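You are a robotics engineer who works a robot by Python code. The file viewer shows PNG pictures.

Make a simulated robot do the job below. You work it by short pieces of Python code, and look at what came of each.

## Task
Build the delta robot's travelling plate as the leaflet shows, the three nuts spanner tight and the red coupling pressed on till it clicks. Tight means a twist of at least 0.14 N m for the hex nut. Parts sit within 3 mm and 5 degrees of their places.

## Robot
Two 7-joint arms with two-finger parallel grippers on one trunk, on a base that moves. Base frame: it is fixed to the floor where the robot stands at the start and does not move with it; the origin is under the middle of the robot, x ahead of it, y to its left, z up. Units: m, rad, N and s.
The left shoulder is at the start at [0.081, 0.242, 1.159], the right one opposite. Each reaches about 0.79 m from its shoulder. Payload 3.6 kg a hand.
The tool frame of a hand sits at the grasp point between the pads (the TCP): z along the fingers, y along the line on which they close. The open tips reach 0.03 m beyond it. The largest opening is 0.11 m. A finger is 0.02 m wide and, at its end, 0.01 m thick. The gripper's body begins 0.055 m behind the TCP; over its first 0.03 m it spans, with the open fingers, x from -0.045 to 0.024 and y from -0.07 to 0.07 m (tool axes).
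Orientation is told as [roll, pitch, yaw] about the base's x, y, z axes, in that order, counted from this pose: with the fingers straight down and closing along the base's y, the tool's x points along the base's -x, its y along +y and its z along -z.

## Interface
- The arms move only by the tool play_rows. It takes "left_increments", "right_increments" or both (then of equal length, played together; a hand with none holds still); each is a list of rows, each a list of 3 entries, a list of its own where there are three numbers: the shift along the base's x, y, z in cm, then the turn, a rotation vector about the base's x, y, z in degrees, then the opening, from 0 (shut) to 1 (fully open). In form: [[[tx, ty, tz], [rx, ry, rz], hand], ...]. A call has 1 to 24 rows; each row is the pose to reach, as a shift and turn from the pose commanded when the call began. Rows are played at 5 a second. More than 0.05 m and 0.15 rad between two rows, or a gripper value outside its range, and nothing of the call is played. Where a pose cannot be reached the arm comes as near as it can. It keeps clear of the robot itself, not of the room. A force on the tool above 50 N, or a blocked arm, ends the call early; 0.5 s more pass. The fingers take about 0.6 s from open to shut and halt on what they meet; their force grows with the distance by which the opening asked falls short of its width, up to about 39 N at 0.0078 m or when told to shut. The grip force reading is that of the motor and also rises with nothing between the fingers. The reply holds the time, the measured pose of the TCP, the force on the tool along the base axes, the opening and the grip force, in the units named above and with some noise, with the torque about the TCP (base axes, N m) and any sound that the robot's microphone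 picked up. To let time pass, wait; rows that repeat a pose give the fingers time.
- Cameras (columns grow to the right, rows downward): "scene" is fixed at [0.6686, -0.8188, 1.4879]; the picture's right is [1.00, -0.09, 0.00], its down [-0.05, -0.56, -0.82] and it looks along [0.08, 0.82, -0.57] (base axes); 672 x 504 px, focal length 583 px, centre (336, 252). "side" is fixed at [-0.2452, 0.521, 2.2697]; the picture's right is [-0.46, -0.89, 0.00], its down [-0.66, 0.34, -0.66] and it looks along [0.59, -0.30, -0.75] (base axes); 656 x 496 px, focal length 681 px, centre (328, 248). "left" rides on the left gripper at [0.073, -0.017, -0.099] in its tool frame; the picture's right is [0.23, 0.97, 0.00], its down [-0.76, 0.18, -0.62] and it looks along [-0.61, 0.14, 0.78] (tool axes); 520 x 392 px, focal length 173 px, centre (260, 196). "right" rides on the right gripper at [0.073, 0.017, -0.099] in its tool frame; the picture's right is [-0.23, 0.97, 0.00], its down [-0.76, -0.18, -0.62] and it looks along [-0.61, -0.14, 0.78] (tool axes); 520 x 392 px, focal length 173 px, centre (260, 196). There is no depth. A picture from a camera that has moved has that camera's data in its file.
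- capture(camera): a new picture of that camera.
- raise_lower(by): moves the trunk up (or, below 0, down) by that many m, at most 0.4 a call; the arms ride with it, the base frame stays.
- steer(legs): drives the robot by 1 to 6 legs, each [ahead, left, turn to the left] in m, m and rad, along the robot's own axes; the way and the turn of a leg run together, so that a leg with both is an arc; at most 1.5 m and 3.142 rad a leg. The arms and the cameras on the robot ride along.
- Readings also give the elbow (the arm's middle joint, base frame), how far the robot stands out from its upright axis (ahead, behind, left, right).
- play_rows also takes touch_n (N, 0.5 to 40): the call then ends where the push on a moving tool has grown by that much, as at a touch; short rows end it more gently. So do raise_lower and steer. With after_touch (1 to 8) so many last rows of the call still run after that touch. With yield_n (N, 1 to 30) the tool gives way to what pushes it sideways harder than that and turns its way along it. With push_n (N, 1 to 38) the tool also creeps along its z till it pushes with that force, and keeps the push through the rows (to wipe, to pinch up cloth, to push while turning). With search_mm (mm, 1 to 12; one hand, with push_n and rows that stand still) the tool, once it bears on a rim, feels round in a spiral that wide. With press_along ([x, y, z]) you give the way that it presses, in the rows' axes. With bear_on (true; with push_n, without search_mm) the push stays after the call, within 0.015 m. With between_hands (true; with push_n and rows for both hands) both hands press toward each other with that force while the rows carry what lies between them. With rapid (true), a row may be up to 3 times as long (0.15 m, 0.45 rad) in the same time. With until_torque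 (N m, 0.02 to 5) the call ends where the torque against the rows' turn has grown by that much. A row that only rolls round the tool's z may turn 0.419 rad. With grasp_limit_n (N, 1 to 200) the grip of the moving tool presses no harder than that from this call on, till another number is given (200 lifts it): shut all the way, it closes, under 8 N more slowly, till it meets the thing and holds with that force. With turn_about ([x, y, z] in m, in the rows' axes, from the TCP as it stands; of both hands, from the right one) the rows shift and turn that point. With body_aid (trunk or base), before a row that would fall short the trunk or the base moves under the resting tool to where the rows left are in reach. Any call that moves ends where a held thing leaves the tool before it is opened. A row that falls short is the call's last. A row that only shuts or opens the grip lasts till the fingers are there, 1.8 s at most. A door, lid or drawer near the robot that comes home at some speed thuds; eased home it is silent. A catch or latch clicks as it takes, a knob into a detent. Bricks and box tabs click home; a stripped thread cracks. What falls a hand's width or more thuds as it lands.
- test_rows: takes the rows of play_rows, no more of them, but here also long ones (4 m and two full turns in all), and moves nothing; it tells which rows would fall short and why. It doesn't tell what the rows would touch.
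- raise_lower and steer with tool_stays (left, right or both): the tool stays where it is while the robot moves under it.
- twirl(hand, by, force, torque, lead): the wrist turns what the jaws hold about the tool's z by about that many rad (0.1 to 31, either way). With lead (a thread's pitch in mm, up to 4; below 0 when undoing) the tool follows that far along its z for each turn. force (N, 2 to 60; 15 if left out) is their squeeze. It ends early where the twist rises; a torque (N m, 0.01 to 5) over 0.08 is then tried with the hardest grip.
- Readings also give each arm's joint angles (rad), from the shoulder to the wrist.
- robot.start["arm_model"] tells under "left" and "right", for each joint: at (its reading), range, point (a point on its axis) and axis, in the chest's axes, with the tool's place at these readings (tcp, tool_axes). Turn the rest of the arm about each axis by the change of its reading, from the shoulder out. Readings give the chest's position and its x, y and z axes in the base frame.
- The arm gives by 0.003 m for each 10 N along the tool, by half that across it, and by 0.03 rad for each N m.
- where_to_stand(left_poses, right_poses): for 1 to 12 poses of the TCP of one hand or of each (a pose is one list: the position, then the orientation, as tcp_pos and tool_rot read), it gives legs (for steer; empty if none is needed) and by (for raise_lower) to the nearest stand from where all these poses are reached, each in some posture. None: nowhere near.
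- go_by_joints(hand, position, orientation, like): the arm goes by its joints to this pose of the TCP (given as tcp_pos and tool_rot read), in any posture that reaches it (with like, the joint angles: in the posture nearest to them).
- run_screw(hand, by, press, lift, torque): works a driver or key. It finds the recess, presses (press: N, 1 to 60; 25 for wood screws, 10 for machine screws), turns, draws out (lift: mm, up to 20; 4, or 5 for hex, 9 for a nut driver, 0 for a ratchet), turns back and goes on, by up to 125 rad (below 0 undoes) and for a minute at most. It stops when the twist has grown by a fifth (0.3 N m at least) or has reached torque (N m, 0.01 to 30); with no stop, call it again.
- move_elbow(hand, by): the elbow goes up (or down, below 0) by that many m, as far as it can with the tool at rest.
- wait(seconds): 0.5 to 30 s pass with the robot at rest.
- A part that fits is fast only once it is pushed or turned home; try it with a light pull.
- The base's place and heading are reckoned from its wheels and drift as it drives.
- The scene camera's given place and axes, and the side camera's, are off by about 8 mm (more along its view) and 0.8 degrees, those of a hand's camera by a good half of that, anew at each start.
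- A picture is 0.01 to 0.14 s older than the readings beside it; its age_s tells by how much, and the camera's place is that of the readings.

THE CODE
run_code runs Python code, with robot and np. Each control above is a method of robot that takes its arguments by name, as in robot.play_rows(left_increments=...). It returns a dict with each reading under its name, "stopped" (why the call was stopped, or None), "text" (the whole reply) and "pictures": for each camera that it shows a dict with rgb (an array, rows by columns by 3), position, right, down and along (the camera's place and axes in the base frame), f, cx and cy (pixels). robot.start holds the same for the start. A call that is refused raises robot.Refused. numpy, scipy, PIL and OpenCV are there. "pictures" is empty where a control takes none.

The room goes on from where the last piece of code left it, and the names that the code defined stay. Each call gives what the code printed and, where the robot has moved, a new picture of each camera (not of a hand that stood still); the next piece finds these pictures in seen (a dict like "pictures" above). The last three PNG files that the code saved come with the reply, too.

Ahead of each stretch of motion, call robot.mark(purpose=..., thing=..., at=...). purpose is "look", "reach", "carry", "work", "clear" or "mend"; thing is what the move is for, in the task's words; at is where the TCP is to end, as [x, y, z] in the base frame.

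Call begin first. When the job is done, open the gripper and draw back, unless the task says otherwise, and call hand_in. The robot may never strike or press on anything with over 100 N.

Request:
begin()

```text
The code runs in /workdir/runs/start0.
time_s: 0.0
left_tcp_pos: [0.4291, 0.243, 1.1764]
left_tool_rot: [0.001, 0.0, 0.003]
left_contact_force: [0.0, 0.4, 0.0]
left_ft_torque: [-0.02, 0.01, 0.01]
left_finger_gap: 0.11
left_finger_force: 0.2
left_joint angles: [2.491, 0.866, -1.843, 1.866, 2.861, -2.152, 1.726]
left_elbow: [0.2511, 0.4614, 1.3045]
right_tcp_pos: [0.4475, -0.1528, 1.1893]
right_tool_rot: [0.0, -0.001, -0.001]
right_contact_force: [0.0, -0.2, 0.0]
right_ft_torque: [0.03, -0.02, 0.03]
right_finger_gap: 0.1101
right_finger_force: 0.0
right_joint angles: [2.398, 0.606, -1.724, 1.717, -1.74, 2.129, -2.763]
right_elbow: [0.2987, -0.3929, 1.3228]
trunk travel left (down, up): [-0.276, 0.488]
robot x, y, heading: [-0.0014, -0.0001, 0.006]
stands out: [0.503, 0.283, 0.533, 0.463]
chest position: [0.0611, 0.0007, 1.1627]
chest axes: [[0.9853, 0.0, -0.1707], [0.0, 1.0, 0.0], [0.1707, 0.0, 0.9853]]
at 0 s; pictures: scene, right, left, side
```

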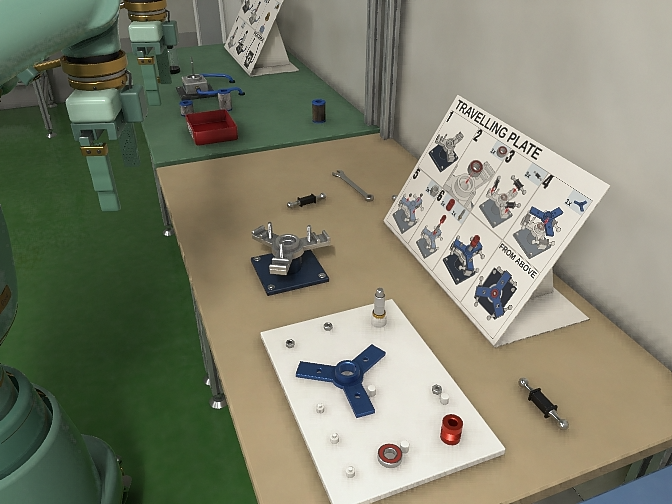

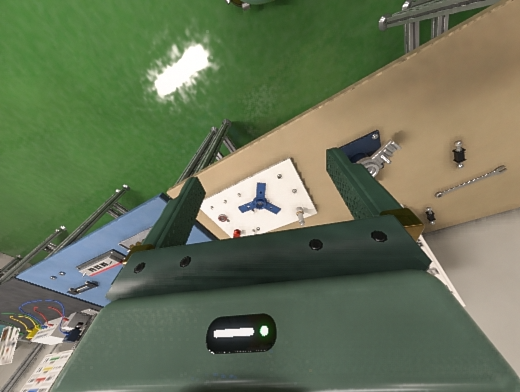

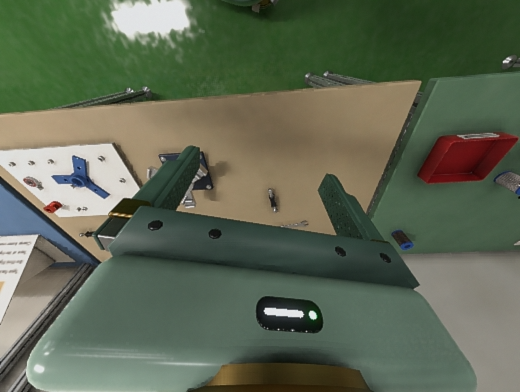

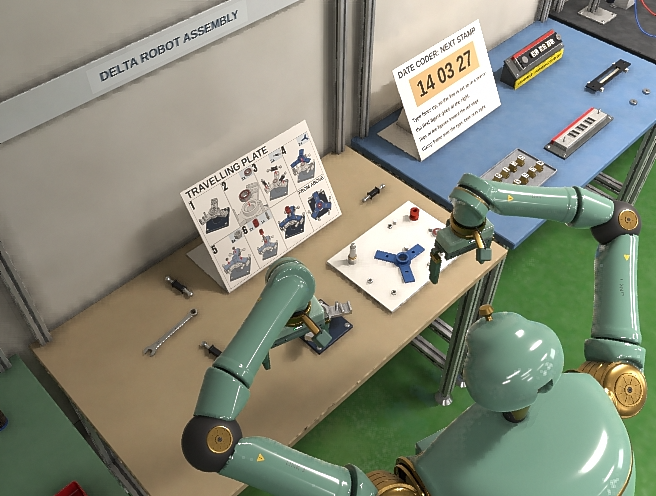

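```python
from PIL import Image
import cv2, os
print(robot.start.keys())
P=robot.start['pictures']
for k,v in P.items():
    print(k,{a:(b if a!='rgb' else b.shape) for a,b in v.items()})
def crop(img,box,s,name):
    im=Image.fromarray(np.asarray(img).astype(np.uint8)).crop(box)
    im=im.resize((int(im.width*s),int(im.height*s)),Image.LANCZOS); im.save(name); return im
crop(P['scene']['rgb'],(375,85,620,355),4.5,'a.png')
crop(P['side']['rgb'],(170,110,355,300),6,'b.png')
crop(P['scene']['rgb'],(235,160,585,504),3.5,'c.png')
print(robot.start['arm_model'])
print(os.listdir('.'))
```

```text
dict_keys(['stopped', 'text', 'time_s', 'left_tcp_pos', 'left_tool_rot', 'left_contact_force', 'left_ft_torque', 'left_finger_gap', 'left_finger_force', 'left_joint angles', 'left_elbow', 'right_tcp_pos', 'right_tool_rot', 'right_contact_force', 'right_ft_torque', 'right_finger_gap', 'right_finger_force', 'right_joint angles', 'right_elbow', 'trunk travel left (down, up)', 'robot x, y, heading', 'stands out', 'chest position', 'chest axes', 'pictures', 'arm_model'])
scene {'position': array([ 0.6686, -0.8188,  1.4879]), 'right': array([ 0.9956, -0.0937,  0.    ]), 'down': array([-0.053 , -0.5634, -0.8245]), 'along': array([ 0.0772,  0.8209, -0.5659]), 'f': 583.1, 'cx': 336.0, 'cy': 252.0, 'age_s': 0.038, 'rgb': (504, 672, 3)}
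right {'position': array([ 0.3737, -0.1354,  1.2879]), 'right': array([2.252e-01, 9.743e-01, 3.000e-04]), 'down': array([ 0.7618, -0.1763,  0.6234]), 'along': array([ 0.6074, -0.1401, -0.782 ]), 'f': 173.0, 'cx': 260.0, 'cy': 196.0, 'age_s': 0.029, 'rgb': (392, 520, 3)}
left {'position': array([0.3568, 0.2258, 1.2755]), 'right': array([-2.269e-01,  9.739e-01,  3.000e-04]), 'down': array([0.7617, 0.1773, 0.6232]), 'along': array([ 0.6068,  0.1415, -0.7821]), 'f': 173.0, 'cx': 260.0, 'cy': 196.0, 'age_s': 0.042, 'rgb': (392, 520, 3)}
side {'position': array([-0.2452,  0.521 ,  2.2697]), 'right': array([-0.4593, -0.8883,  0.    ]), 'down': array([-0.6649,  0.3438, -0.6631]), 'along': array([ 0.589 , -0.3045, -0.7485]), 'f': 681.4, 'cx': 328.0, 'cy': 248.0, 'age_s': 0.027, 'rgb': (496, 656, 3)}
{'left': {'at': [2.48989, 0.86656, -1.84254, 1.86541, 2.8599, -2.15147, 1.72578], 'range': [[-1.15192, 2.96706], [-0.40143, 2.56563], [-2.56563, 2.56563], [0.03491, 2.51327], [-2.86234, 2.86234], [-2.86234, 2.86234], [-3.00197, 3.00197]], 'point': [[0.0193, 0.1736, 0.0002], [0.0193, 0.2417, 0.0002], [0.0561, 0.313, 0.0484], [0.161, 0.4612, 0.1732], [0.2251, 0.4018, 0.2145], [0.3262, 0.2416, 0.2641], [0.3356, 0.2416, 0.2099]], 'axis': [[0.0, -1.0, 0.0], [-0.7954, 0.0, 0.6061], [-0.3924, -0.7621, -0.515], [0.6422, 0.1738, -0.7466], [-0.5162, 0.8181, -0.2535], [-0.9288, 0.1327, 0.3462], [-0.1713, 0.0001, 0.9852]], 'slides': [False, False, False, False, False, False, False], 'tcp': [0.3587, 0.2416, 0.0769], 'tool_axes': [[-0.9852, -0.0013, -0.1713], [-0.0013, 1.0, -0.0004], [0.1713, -0.0001, -0.9852]]}, 'right': {'at': [2.39756, 0.60493, -1.72351, 1.71671, -1.74079, 2.12913, -2.76373], 'range': [[-1.15192, 2.96706], [-0.40143, 2.56563], [-2.56563, 2.56563], [0.03491, 2.51327], [-2.86234,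 2.86234], [-2.86234, 2.86234], [-3.00197, 3.00197]], 'point': [[0.0193, -0.1737, 0.0002], [0.0193, -0.2418, 0.0002], [0.0714, -0.295, 0.0568], [0.2074, -0.3955, 0.1981], [0.263, -0.3267, 0.2372], [0.3426, -0.153, 0.2802], [0.3519, -0.153, 0.226]], 'axis': [[0.0, -1.0, 0.0], [0.7361, 0.0, -0.6768], [0.5567, -0.5687, 0.6055], [-0.669, 0.1251, 0.7327], [0.4063, 0.887, 0.2195], [-0.2299, 0.8047, -0.5474], [0.1705, 0.0, -0.9854]], 'slides': [False, False, False, False, False, False, False], 'tcp': [0.3749, -0.153, 0.0929], 'tool_axes': [[-0.9854, -0.0005, -0.1705], [-0.0005, 1.0, -0.0001], [0.1705, 0.0, -0.9854]]}}
['now.json', '.link', '.new', 'a.png', '.mark', 'c.png', '.shown', 'printed.txt', 'pics', 'b.png']
at 0 s; pictures: a.png, b.png, c.png
```

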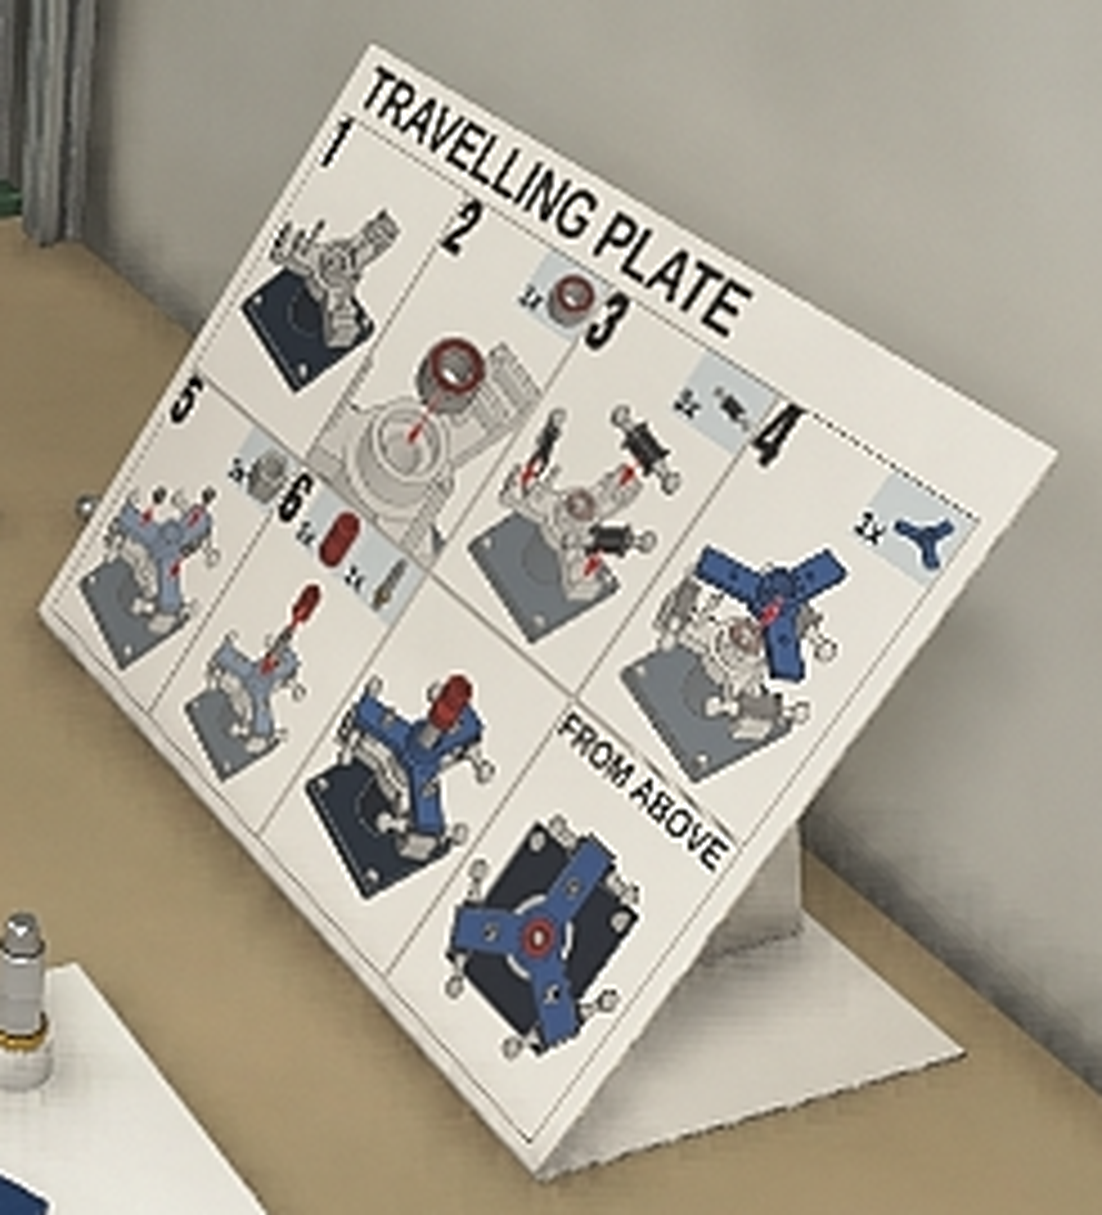

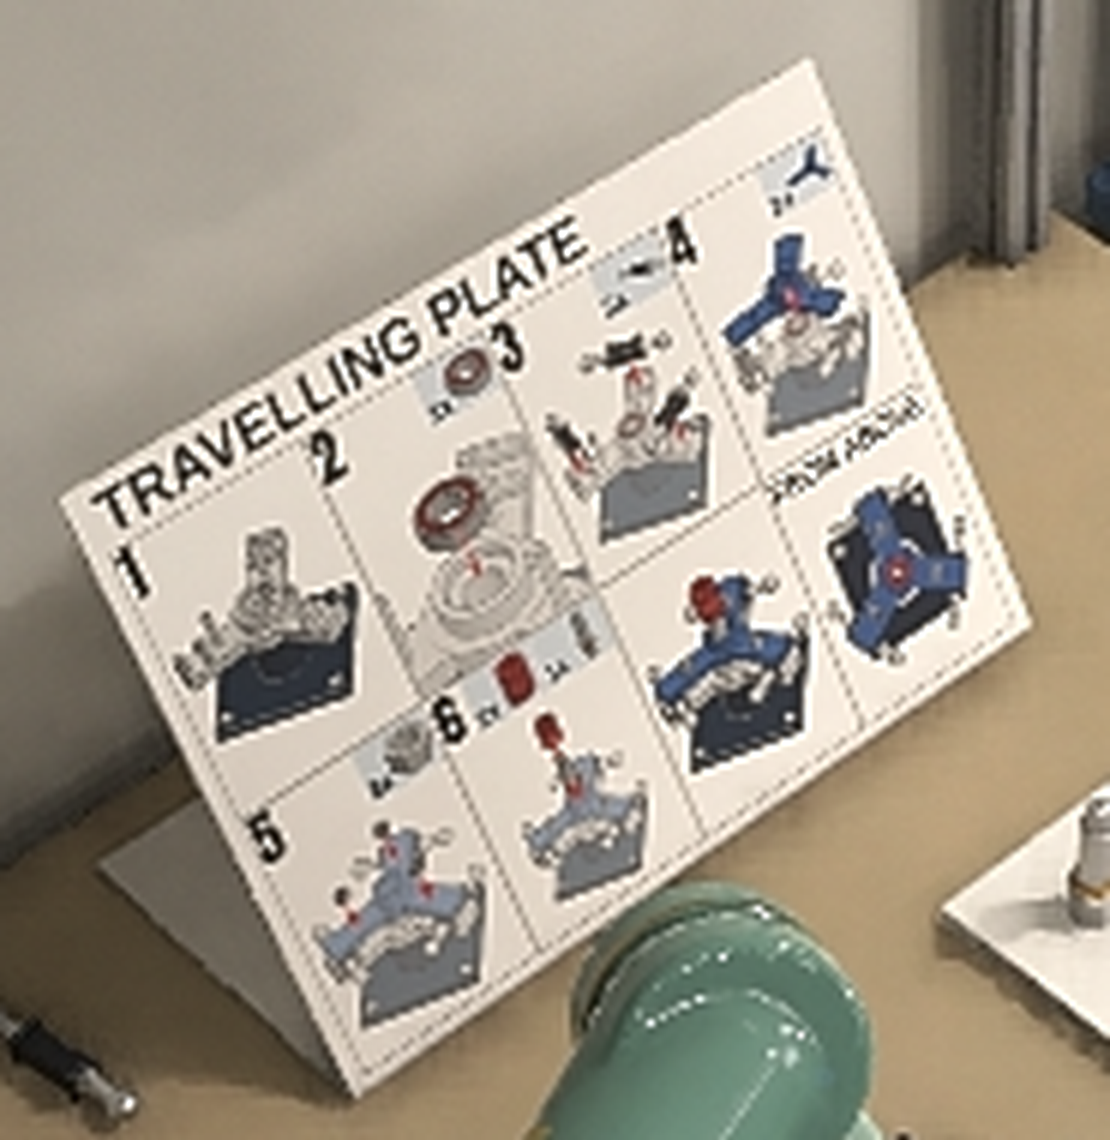

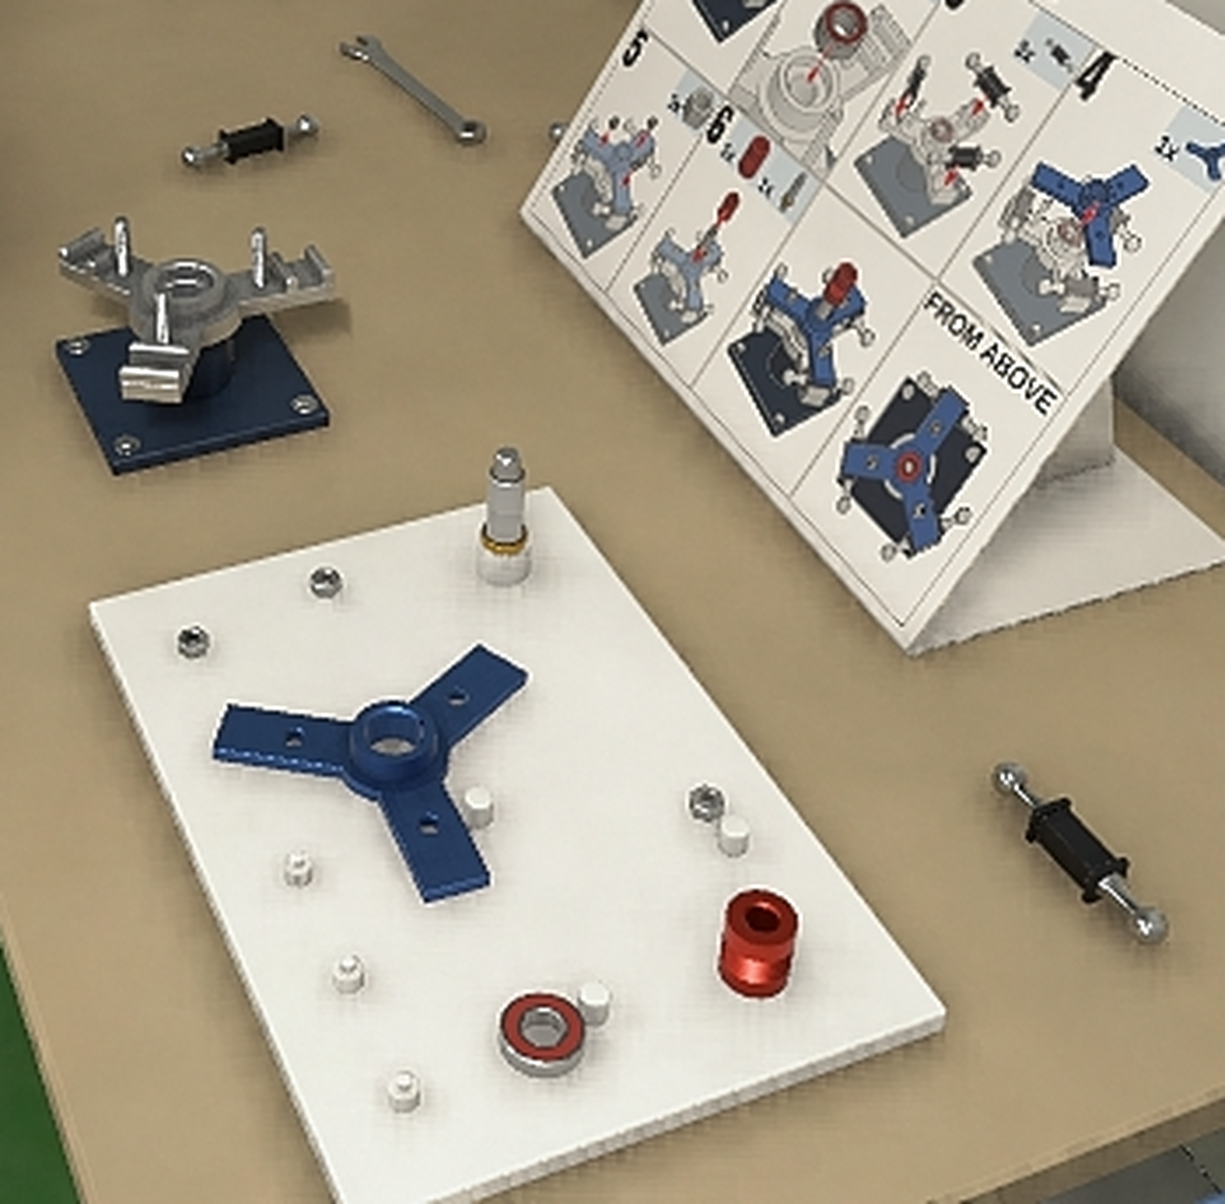

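```python
def avg(cam,n=8):
    L=[]
    for i in range(n):
        r=robot.capture(camera=cam); p=r['pictures'][cam]; L.append(p['rgb'].astype(float))
    p=dict(p); p['rgb']=np.clip(np.mean(L,0),0,255).astype(np.uint8); p['all']=L
    return p
S0=avg('scene',8); D0=avg('side',8); L0=avg('left',6); R0=avg('right',6)
print(np.std(S0['all'],0).mean(), np.std(D0['all'],0).mean())
def rect(img,pts,w,h,name):
    H=cv2.getPerspectiveTransform(np.float32(pts),np.float32([[0,0],[w,0],[w,h],[0,h]]))
    o=cv2.warpPerspective(img,H,(w,h),flags=cv2.INTER_LANCZOS4); Image.fromarray(o).save(name)
rect(S0['rgb'],[[457,94],[610,185],[495,347],[383,220]],1500,1060,'a.png')
rect(D0['rgb'],[[179,192],[305,119],[342,214],[229,293]],1500,1060,'b.png')
crop(D0['rgb'],(120,160,470,380),4,'c.png')
```

```text
0.6900989408374525 0.7021298551406593
at 0 s; pictures: a.png, b.png, c.png
```

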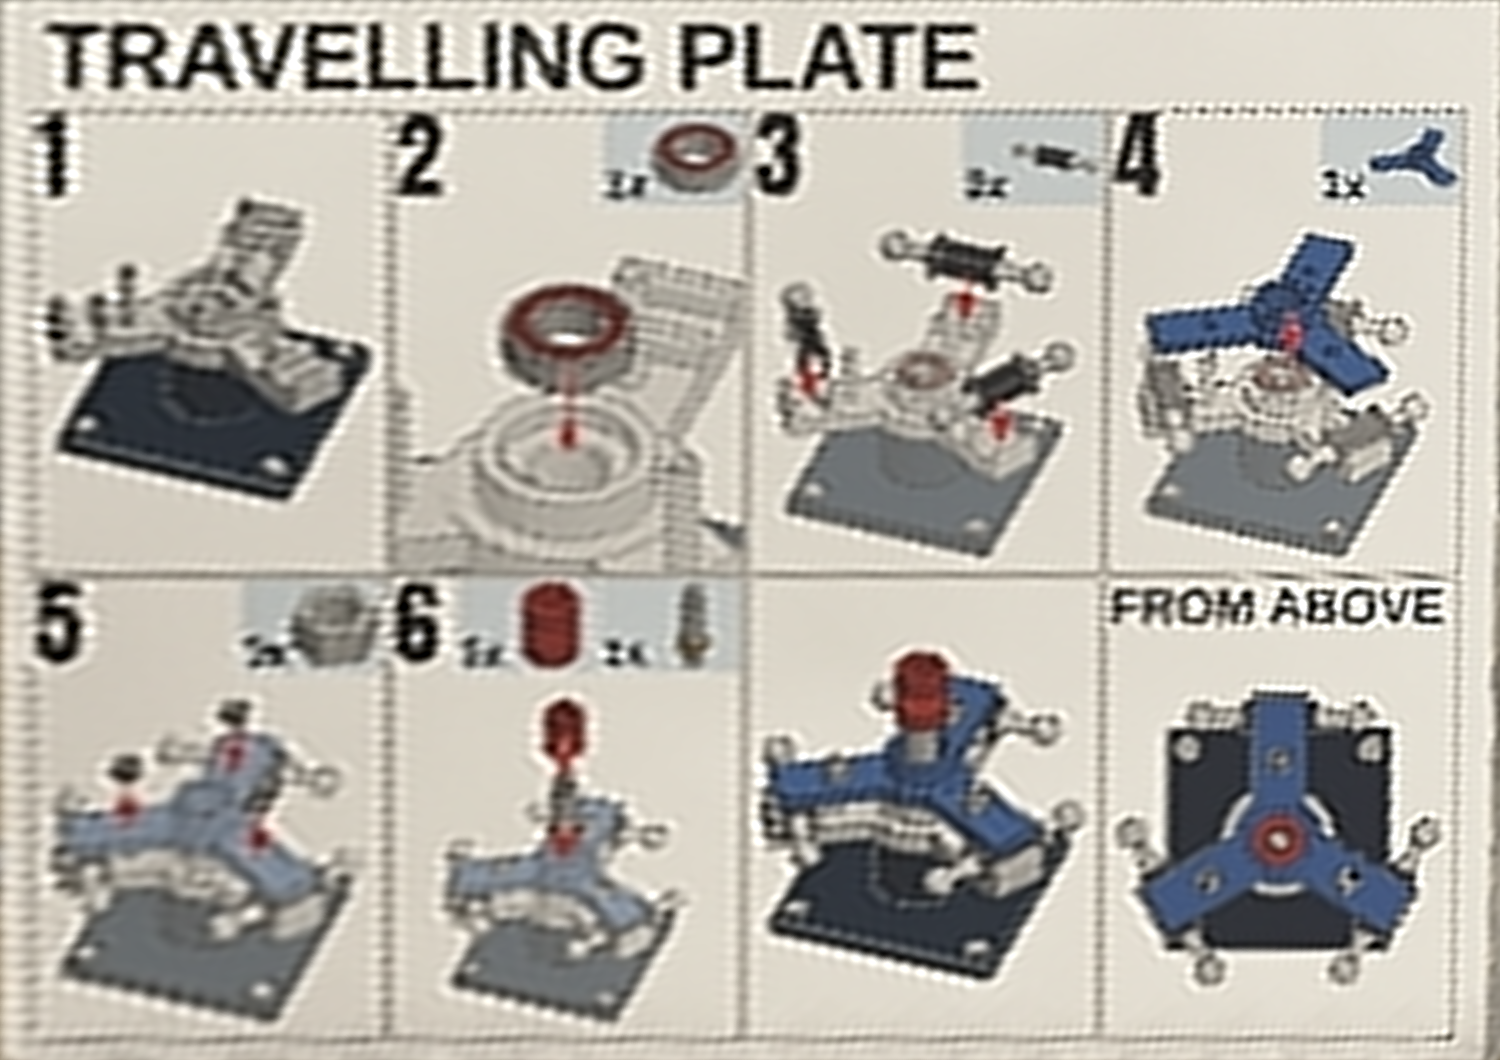

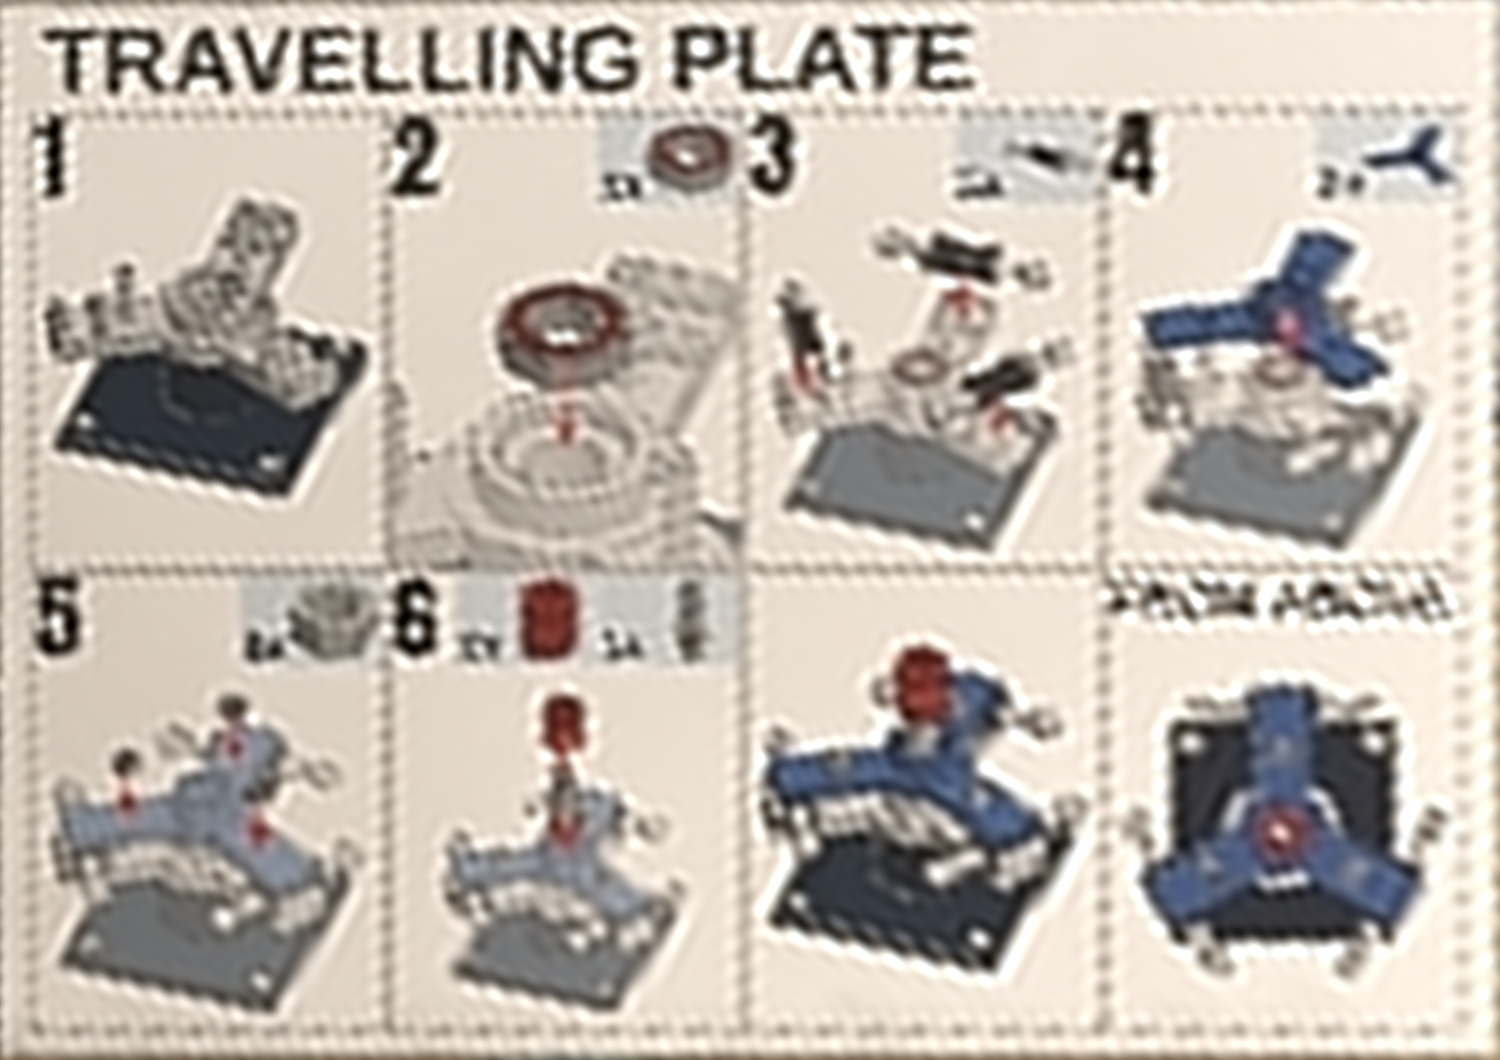

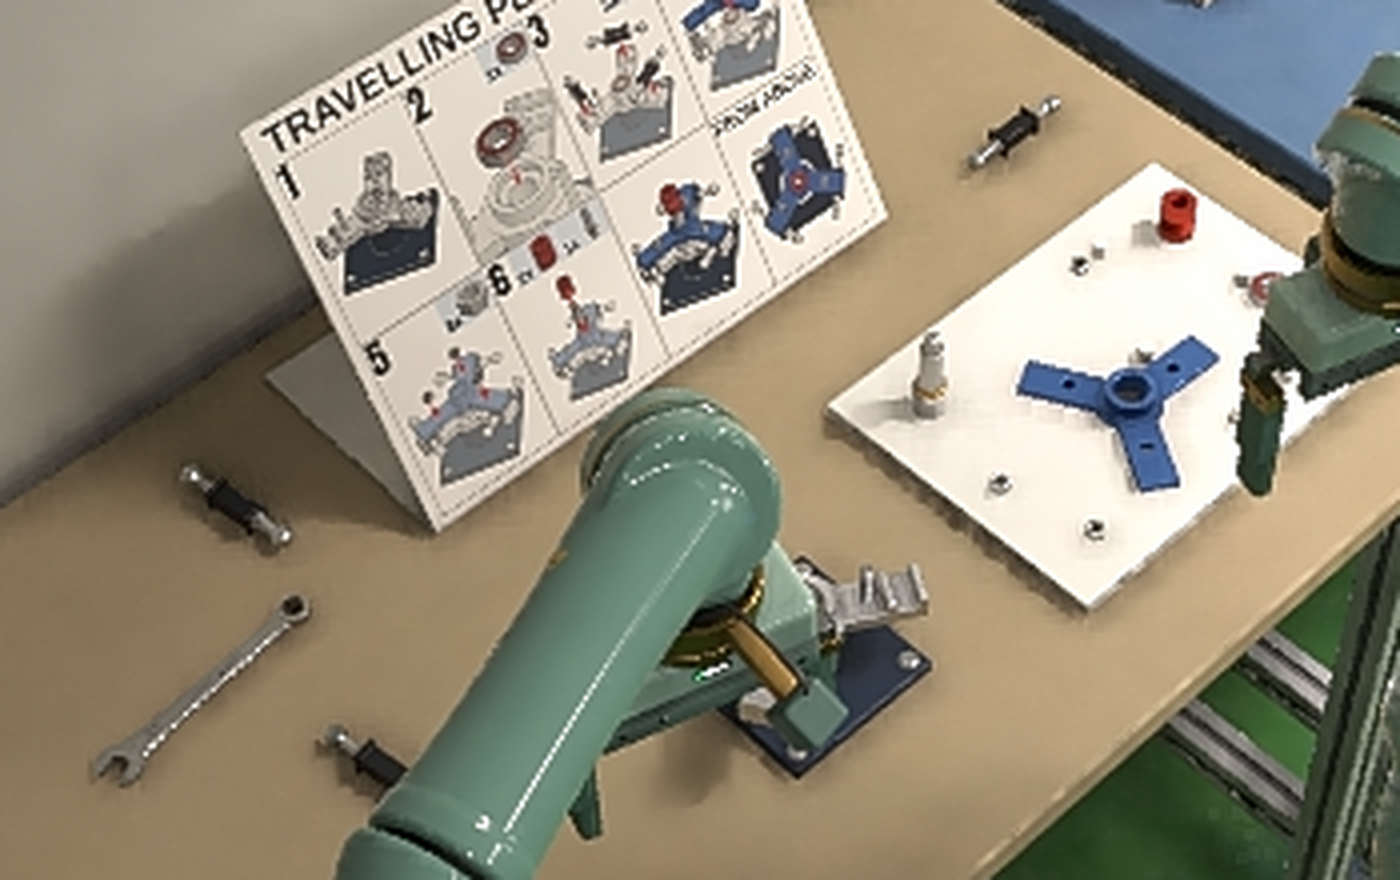

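```python
from PIL import ImageDraw
def zoom(p,box,s,name,grid=10,pts=None,gain=1.0):
    img=p['rgb'] if isinstance(p,dict) else p
    img=np.clip(np.asarray(img).astype(float)*gain,0,255).astype(np.uint8)
    im=Image.fromarray(img).crop(box); im=im.resize((int(im.width*s),int(im.height*s)),Image.BICUBIC)
    d=ImageDraw.Draw(im)
    # pixel coordinates: pixel centre i <-> (i-box0+0.5)*s
    if grid:
        for x in range((box[0]//grid+1)*grid,box[2],grid):
            X=(x-box[0]+.5)*s; d.line([X,0,X,8],fill=(255,255,0)); d.text((X-8,9),str(x),fill=(255,255,0))
        for y in range((box[1]//grid+1)*grid,box[3],grid):
            Y=(y-box[1]+.5)*s; d.line([0,Y,8,Y],fill=(255,255,0)); d.text((10,Y-5),str(y),fill=(255,255,0))
    if pts is not None:
        for q in pts:
            X=(q[0]-box[0]+.5)*s; Y=(q[1]-box[1]+.5)*s
            d.ellipse([X-1.5,Y-1.5,X+1.5,Y+1.5],fill=(0,255,0))
    im.save(name); return im
zoom(R0,(190,110,520,250),4.5,'a.png',20)
zoom(L0,(0,120,330,260),4.5,'b.png',20)
zoom(S0,(240,210,345,305),12,'c.png',10)
```

```text
at 0 s; pictures: a.png, b.png, c.png
```

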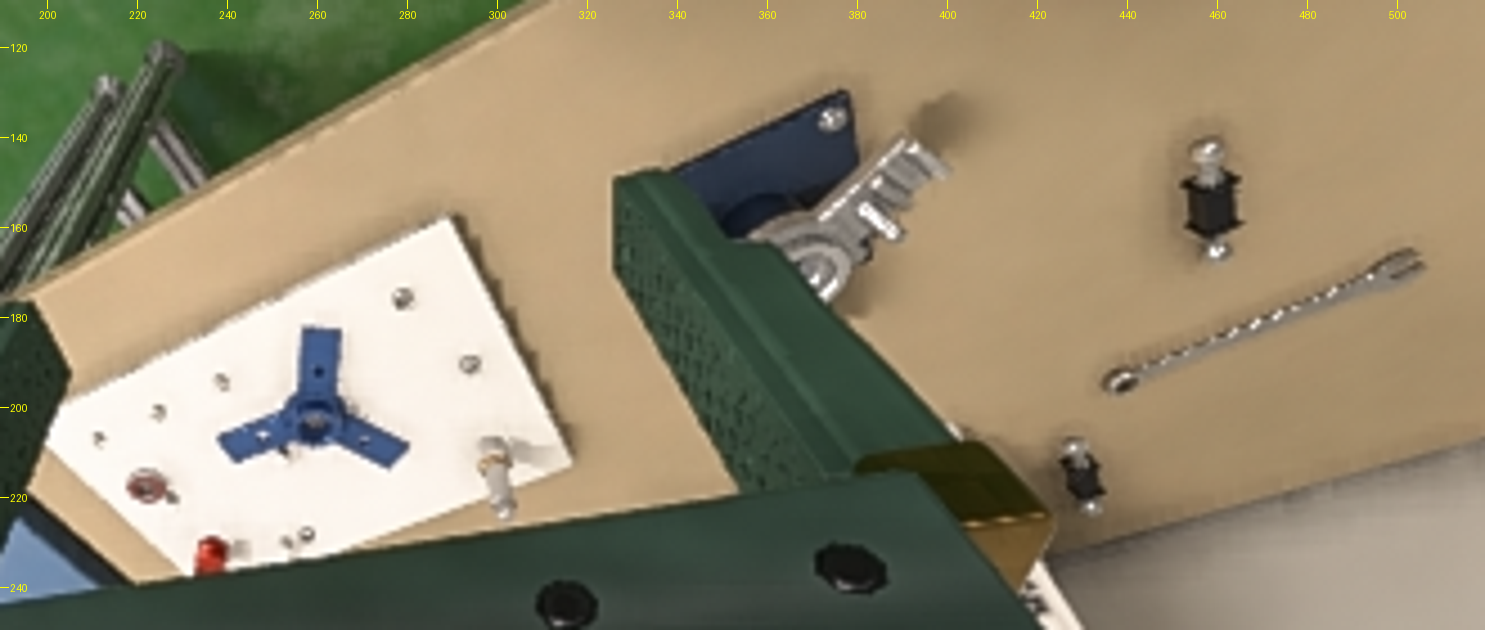

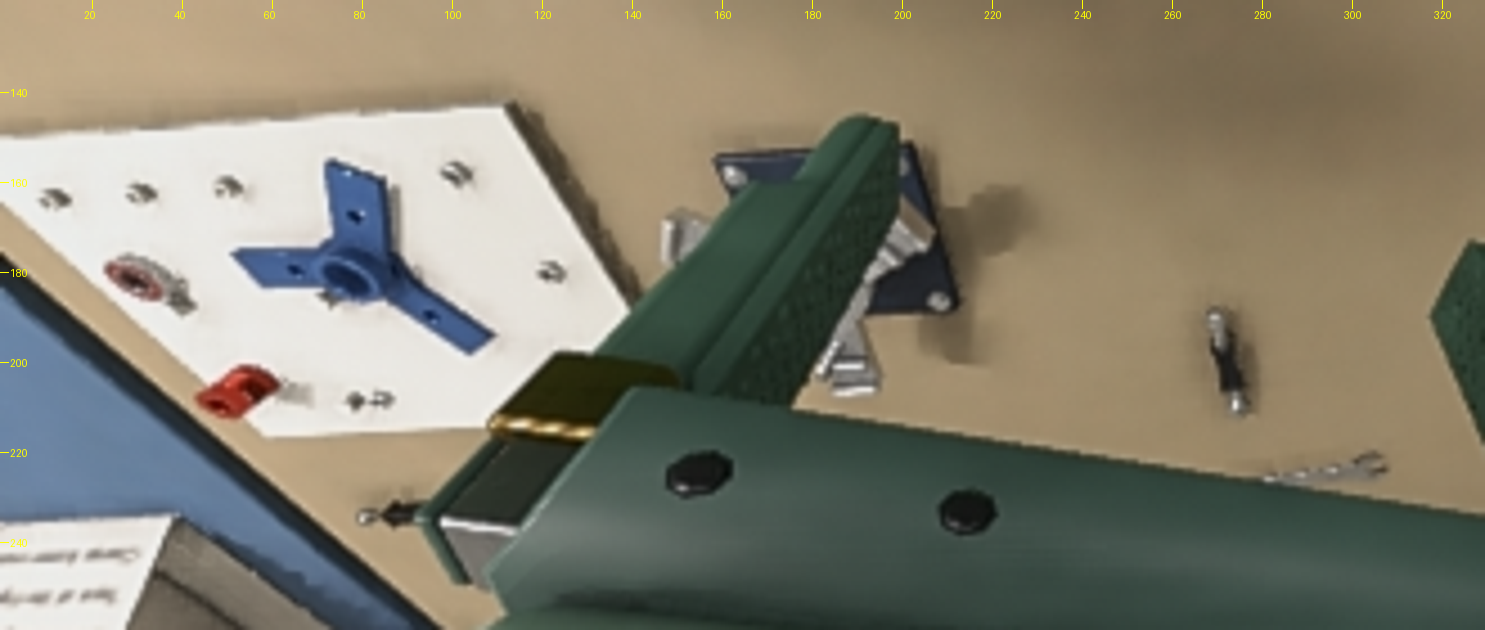

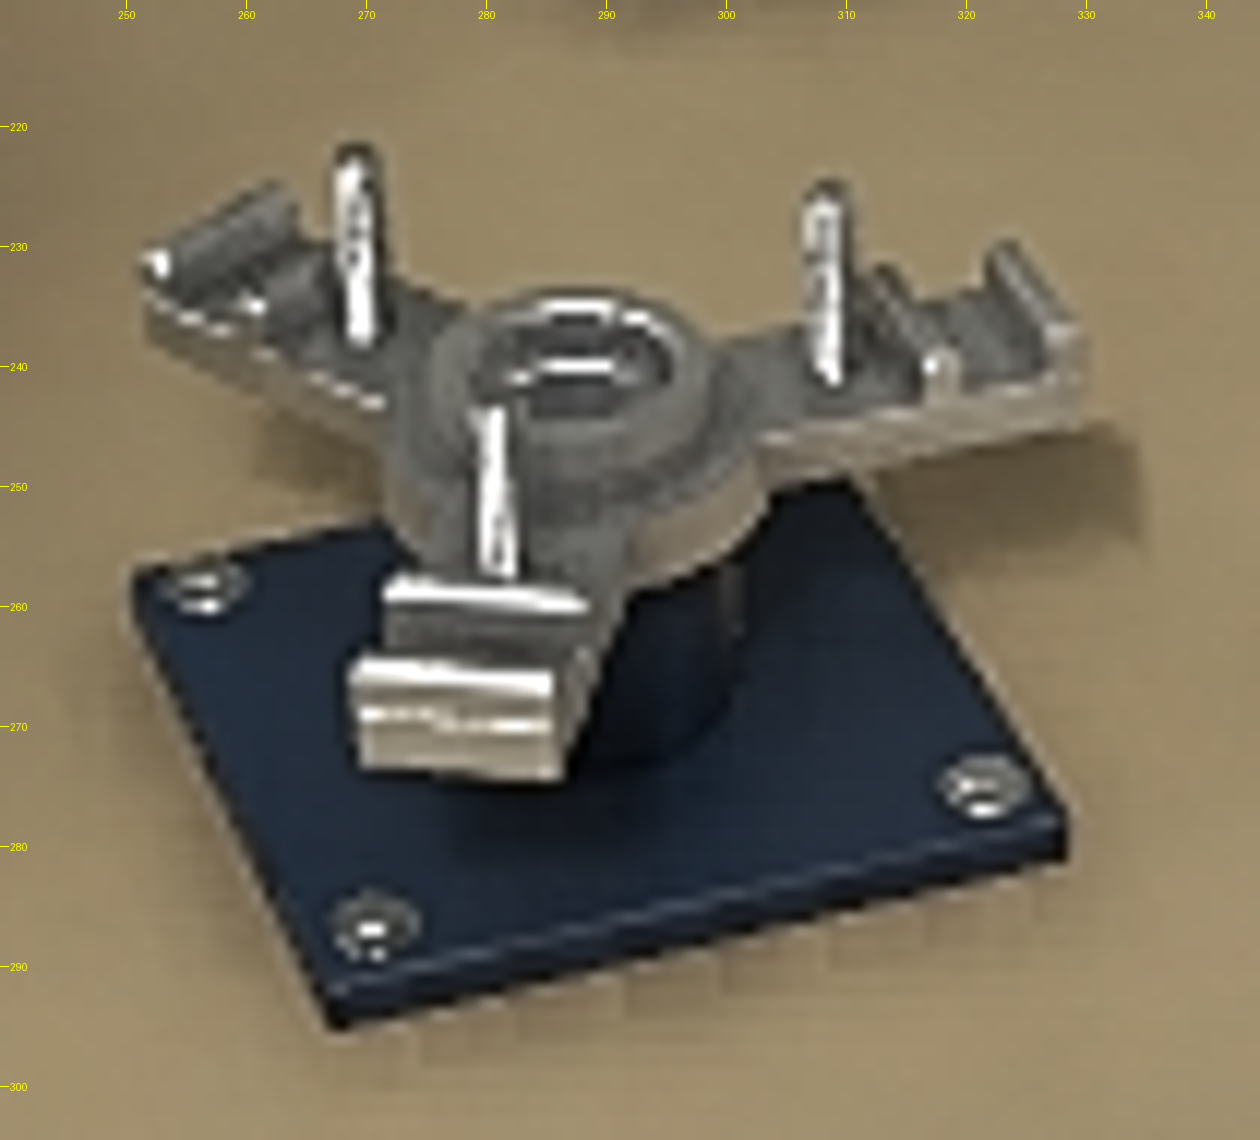

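```python
zoom(S0,(255,280,425,430),7,'a.png',10)
zoom(S0,(320,365,590,504),5.5,'b.png',10)
zoom(D0,(320,175,460,320),8,'c.png',10)
```

```text
at 0 s; pictures: a.png, b.png, c.png
```

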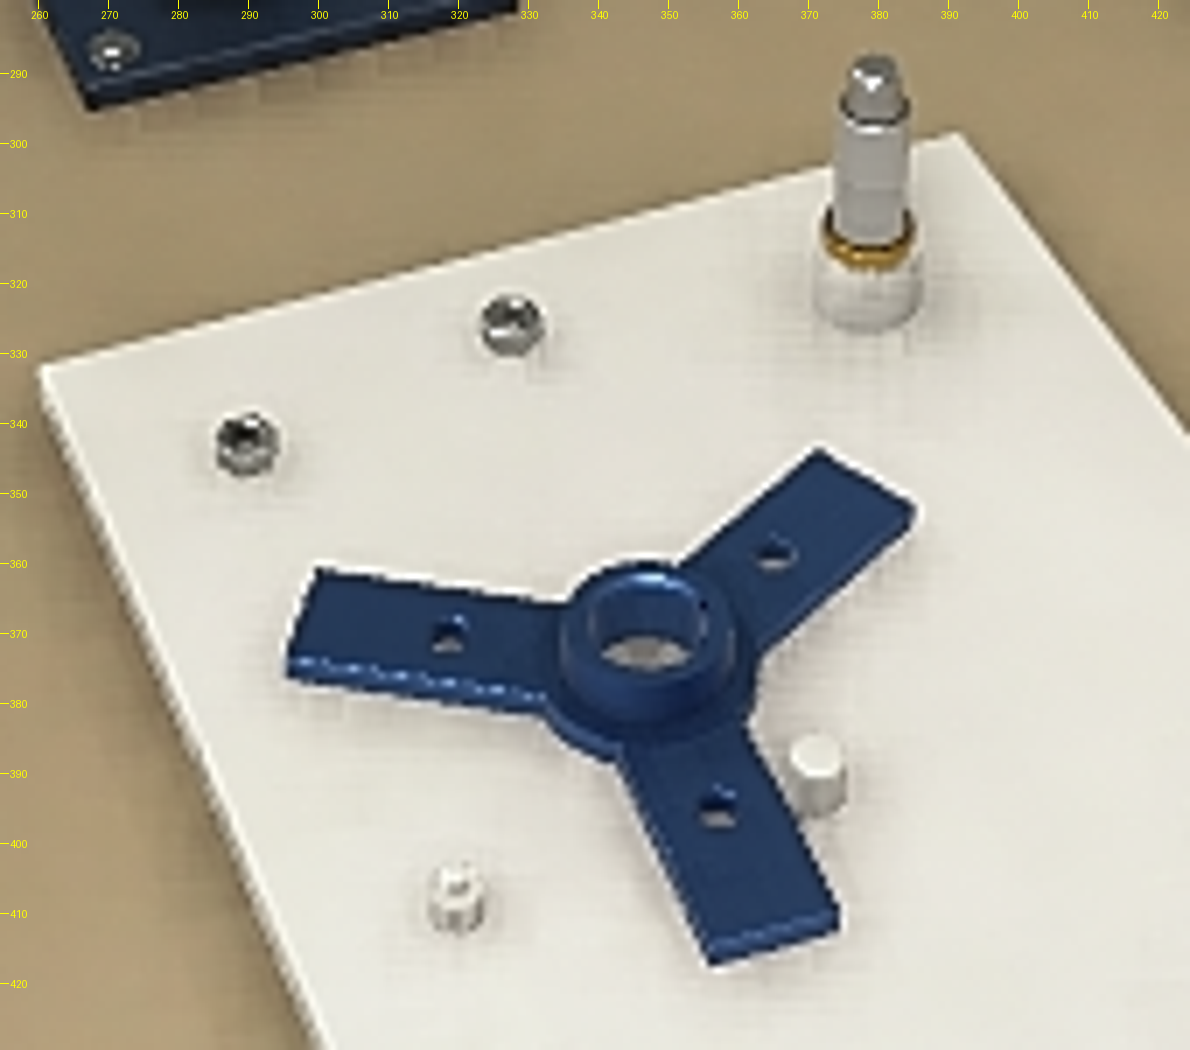

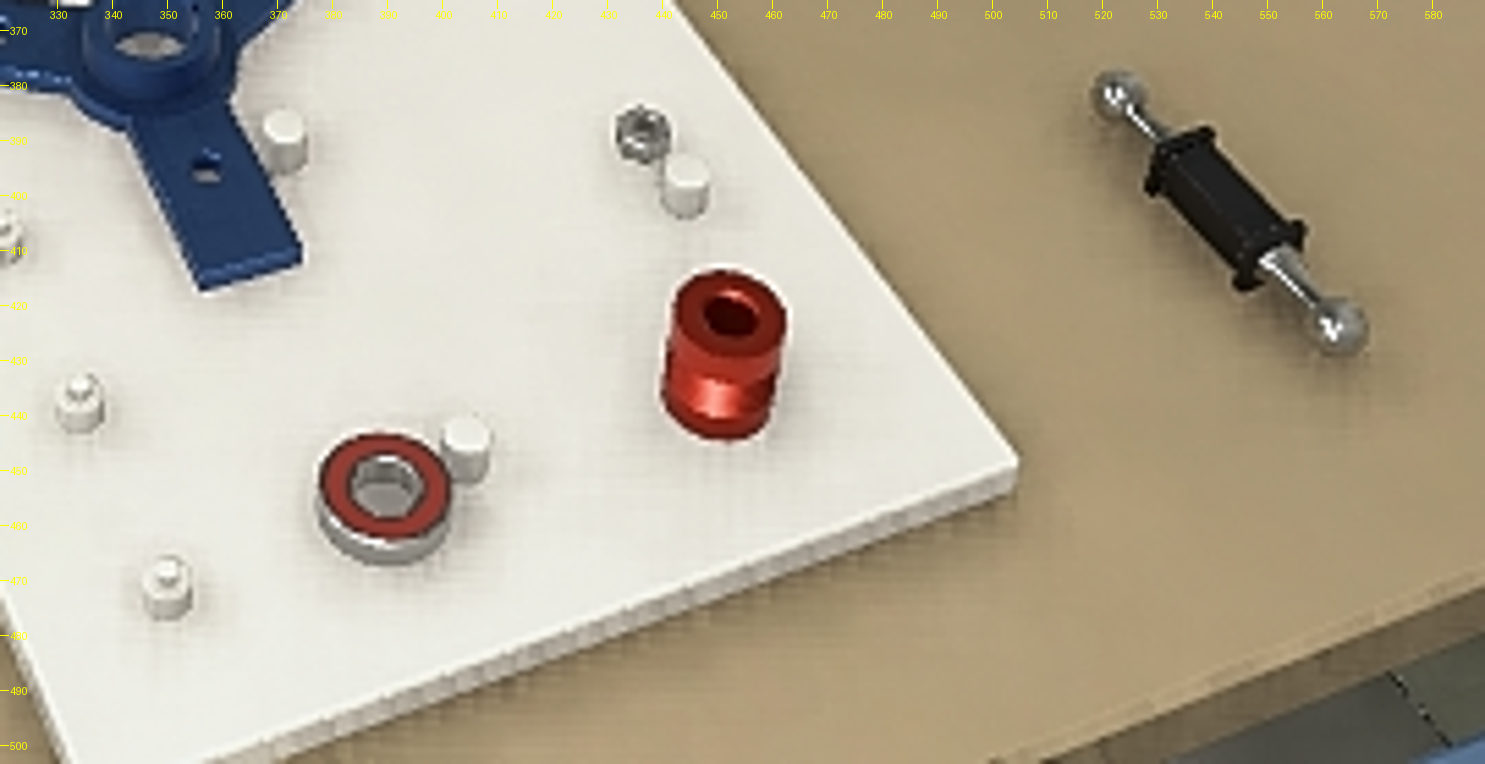

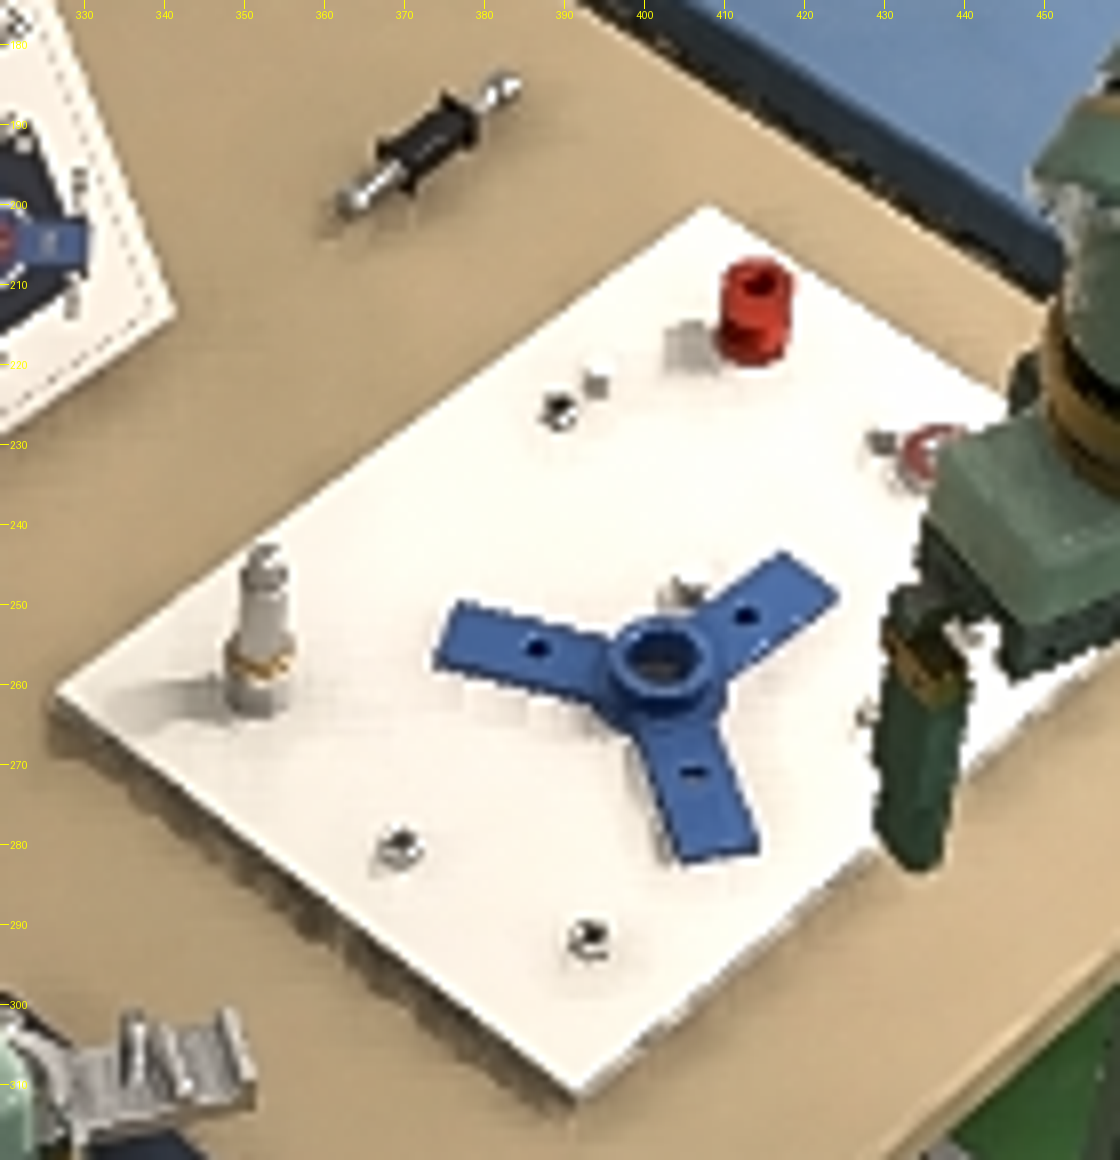

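```python
zoom(S0,(275,160,405,220),11,'a.png',10)
zoom(D0,(135,265,240,370),10,'b.png',10)
zoom(D0,(290,285,365,365),12,'c.png',10)
```

```text
at 0 s; pictures: a.png, b.png, c.png
```

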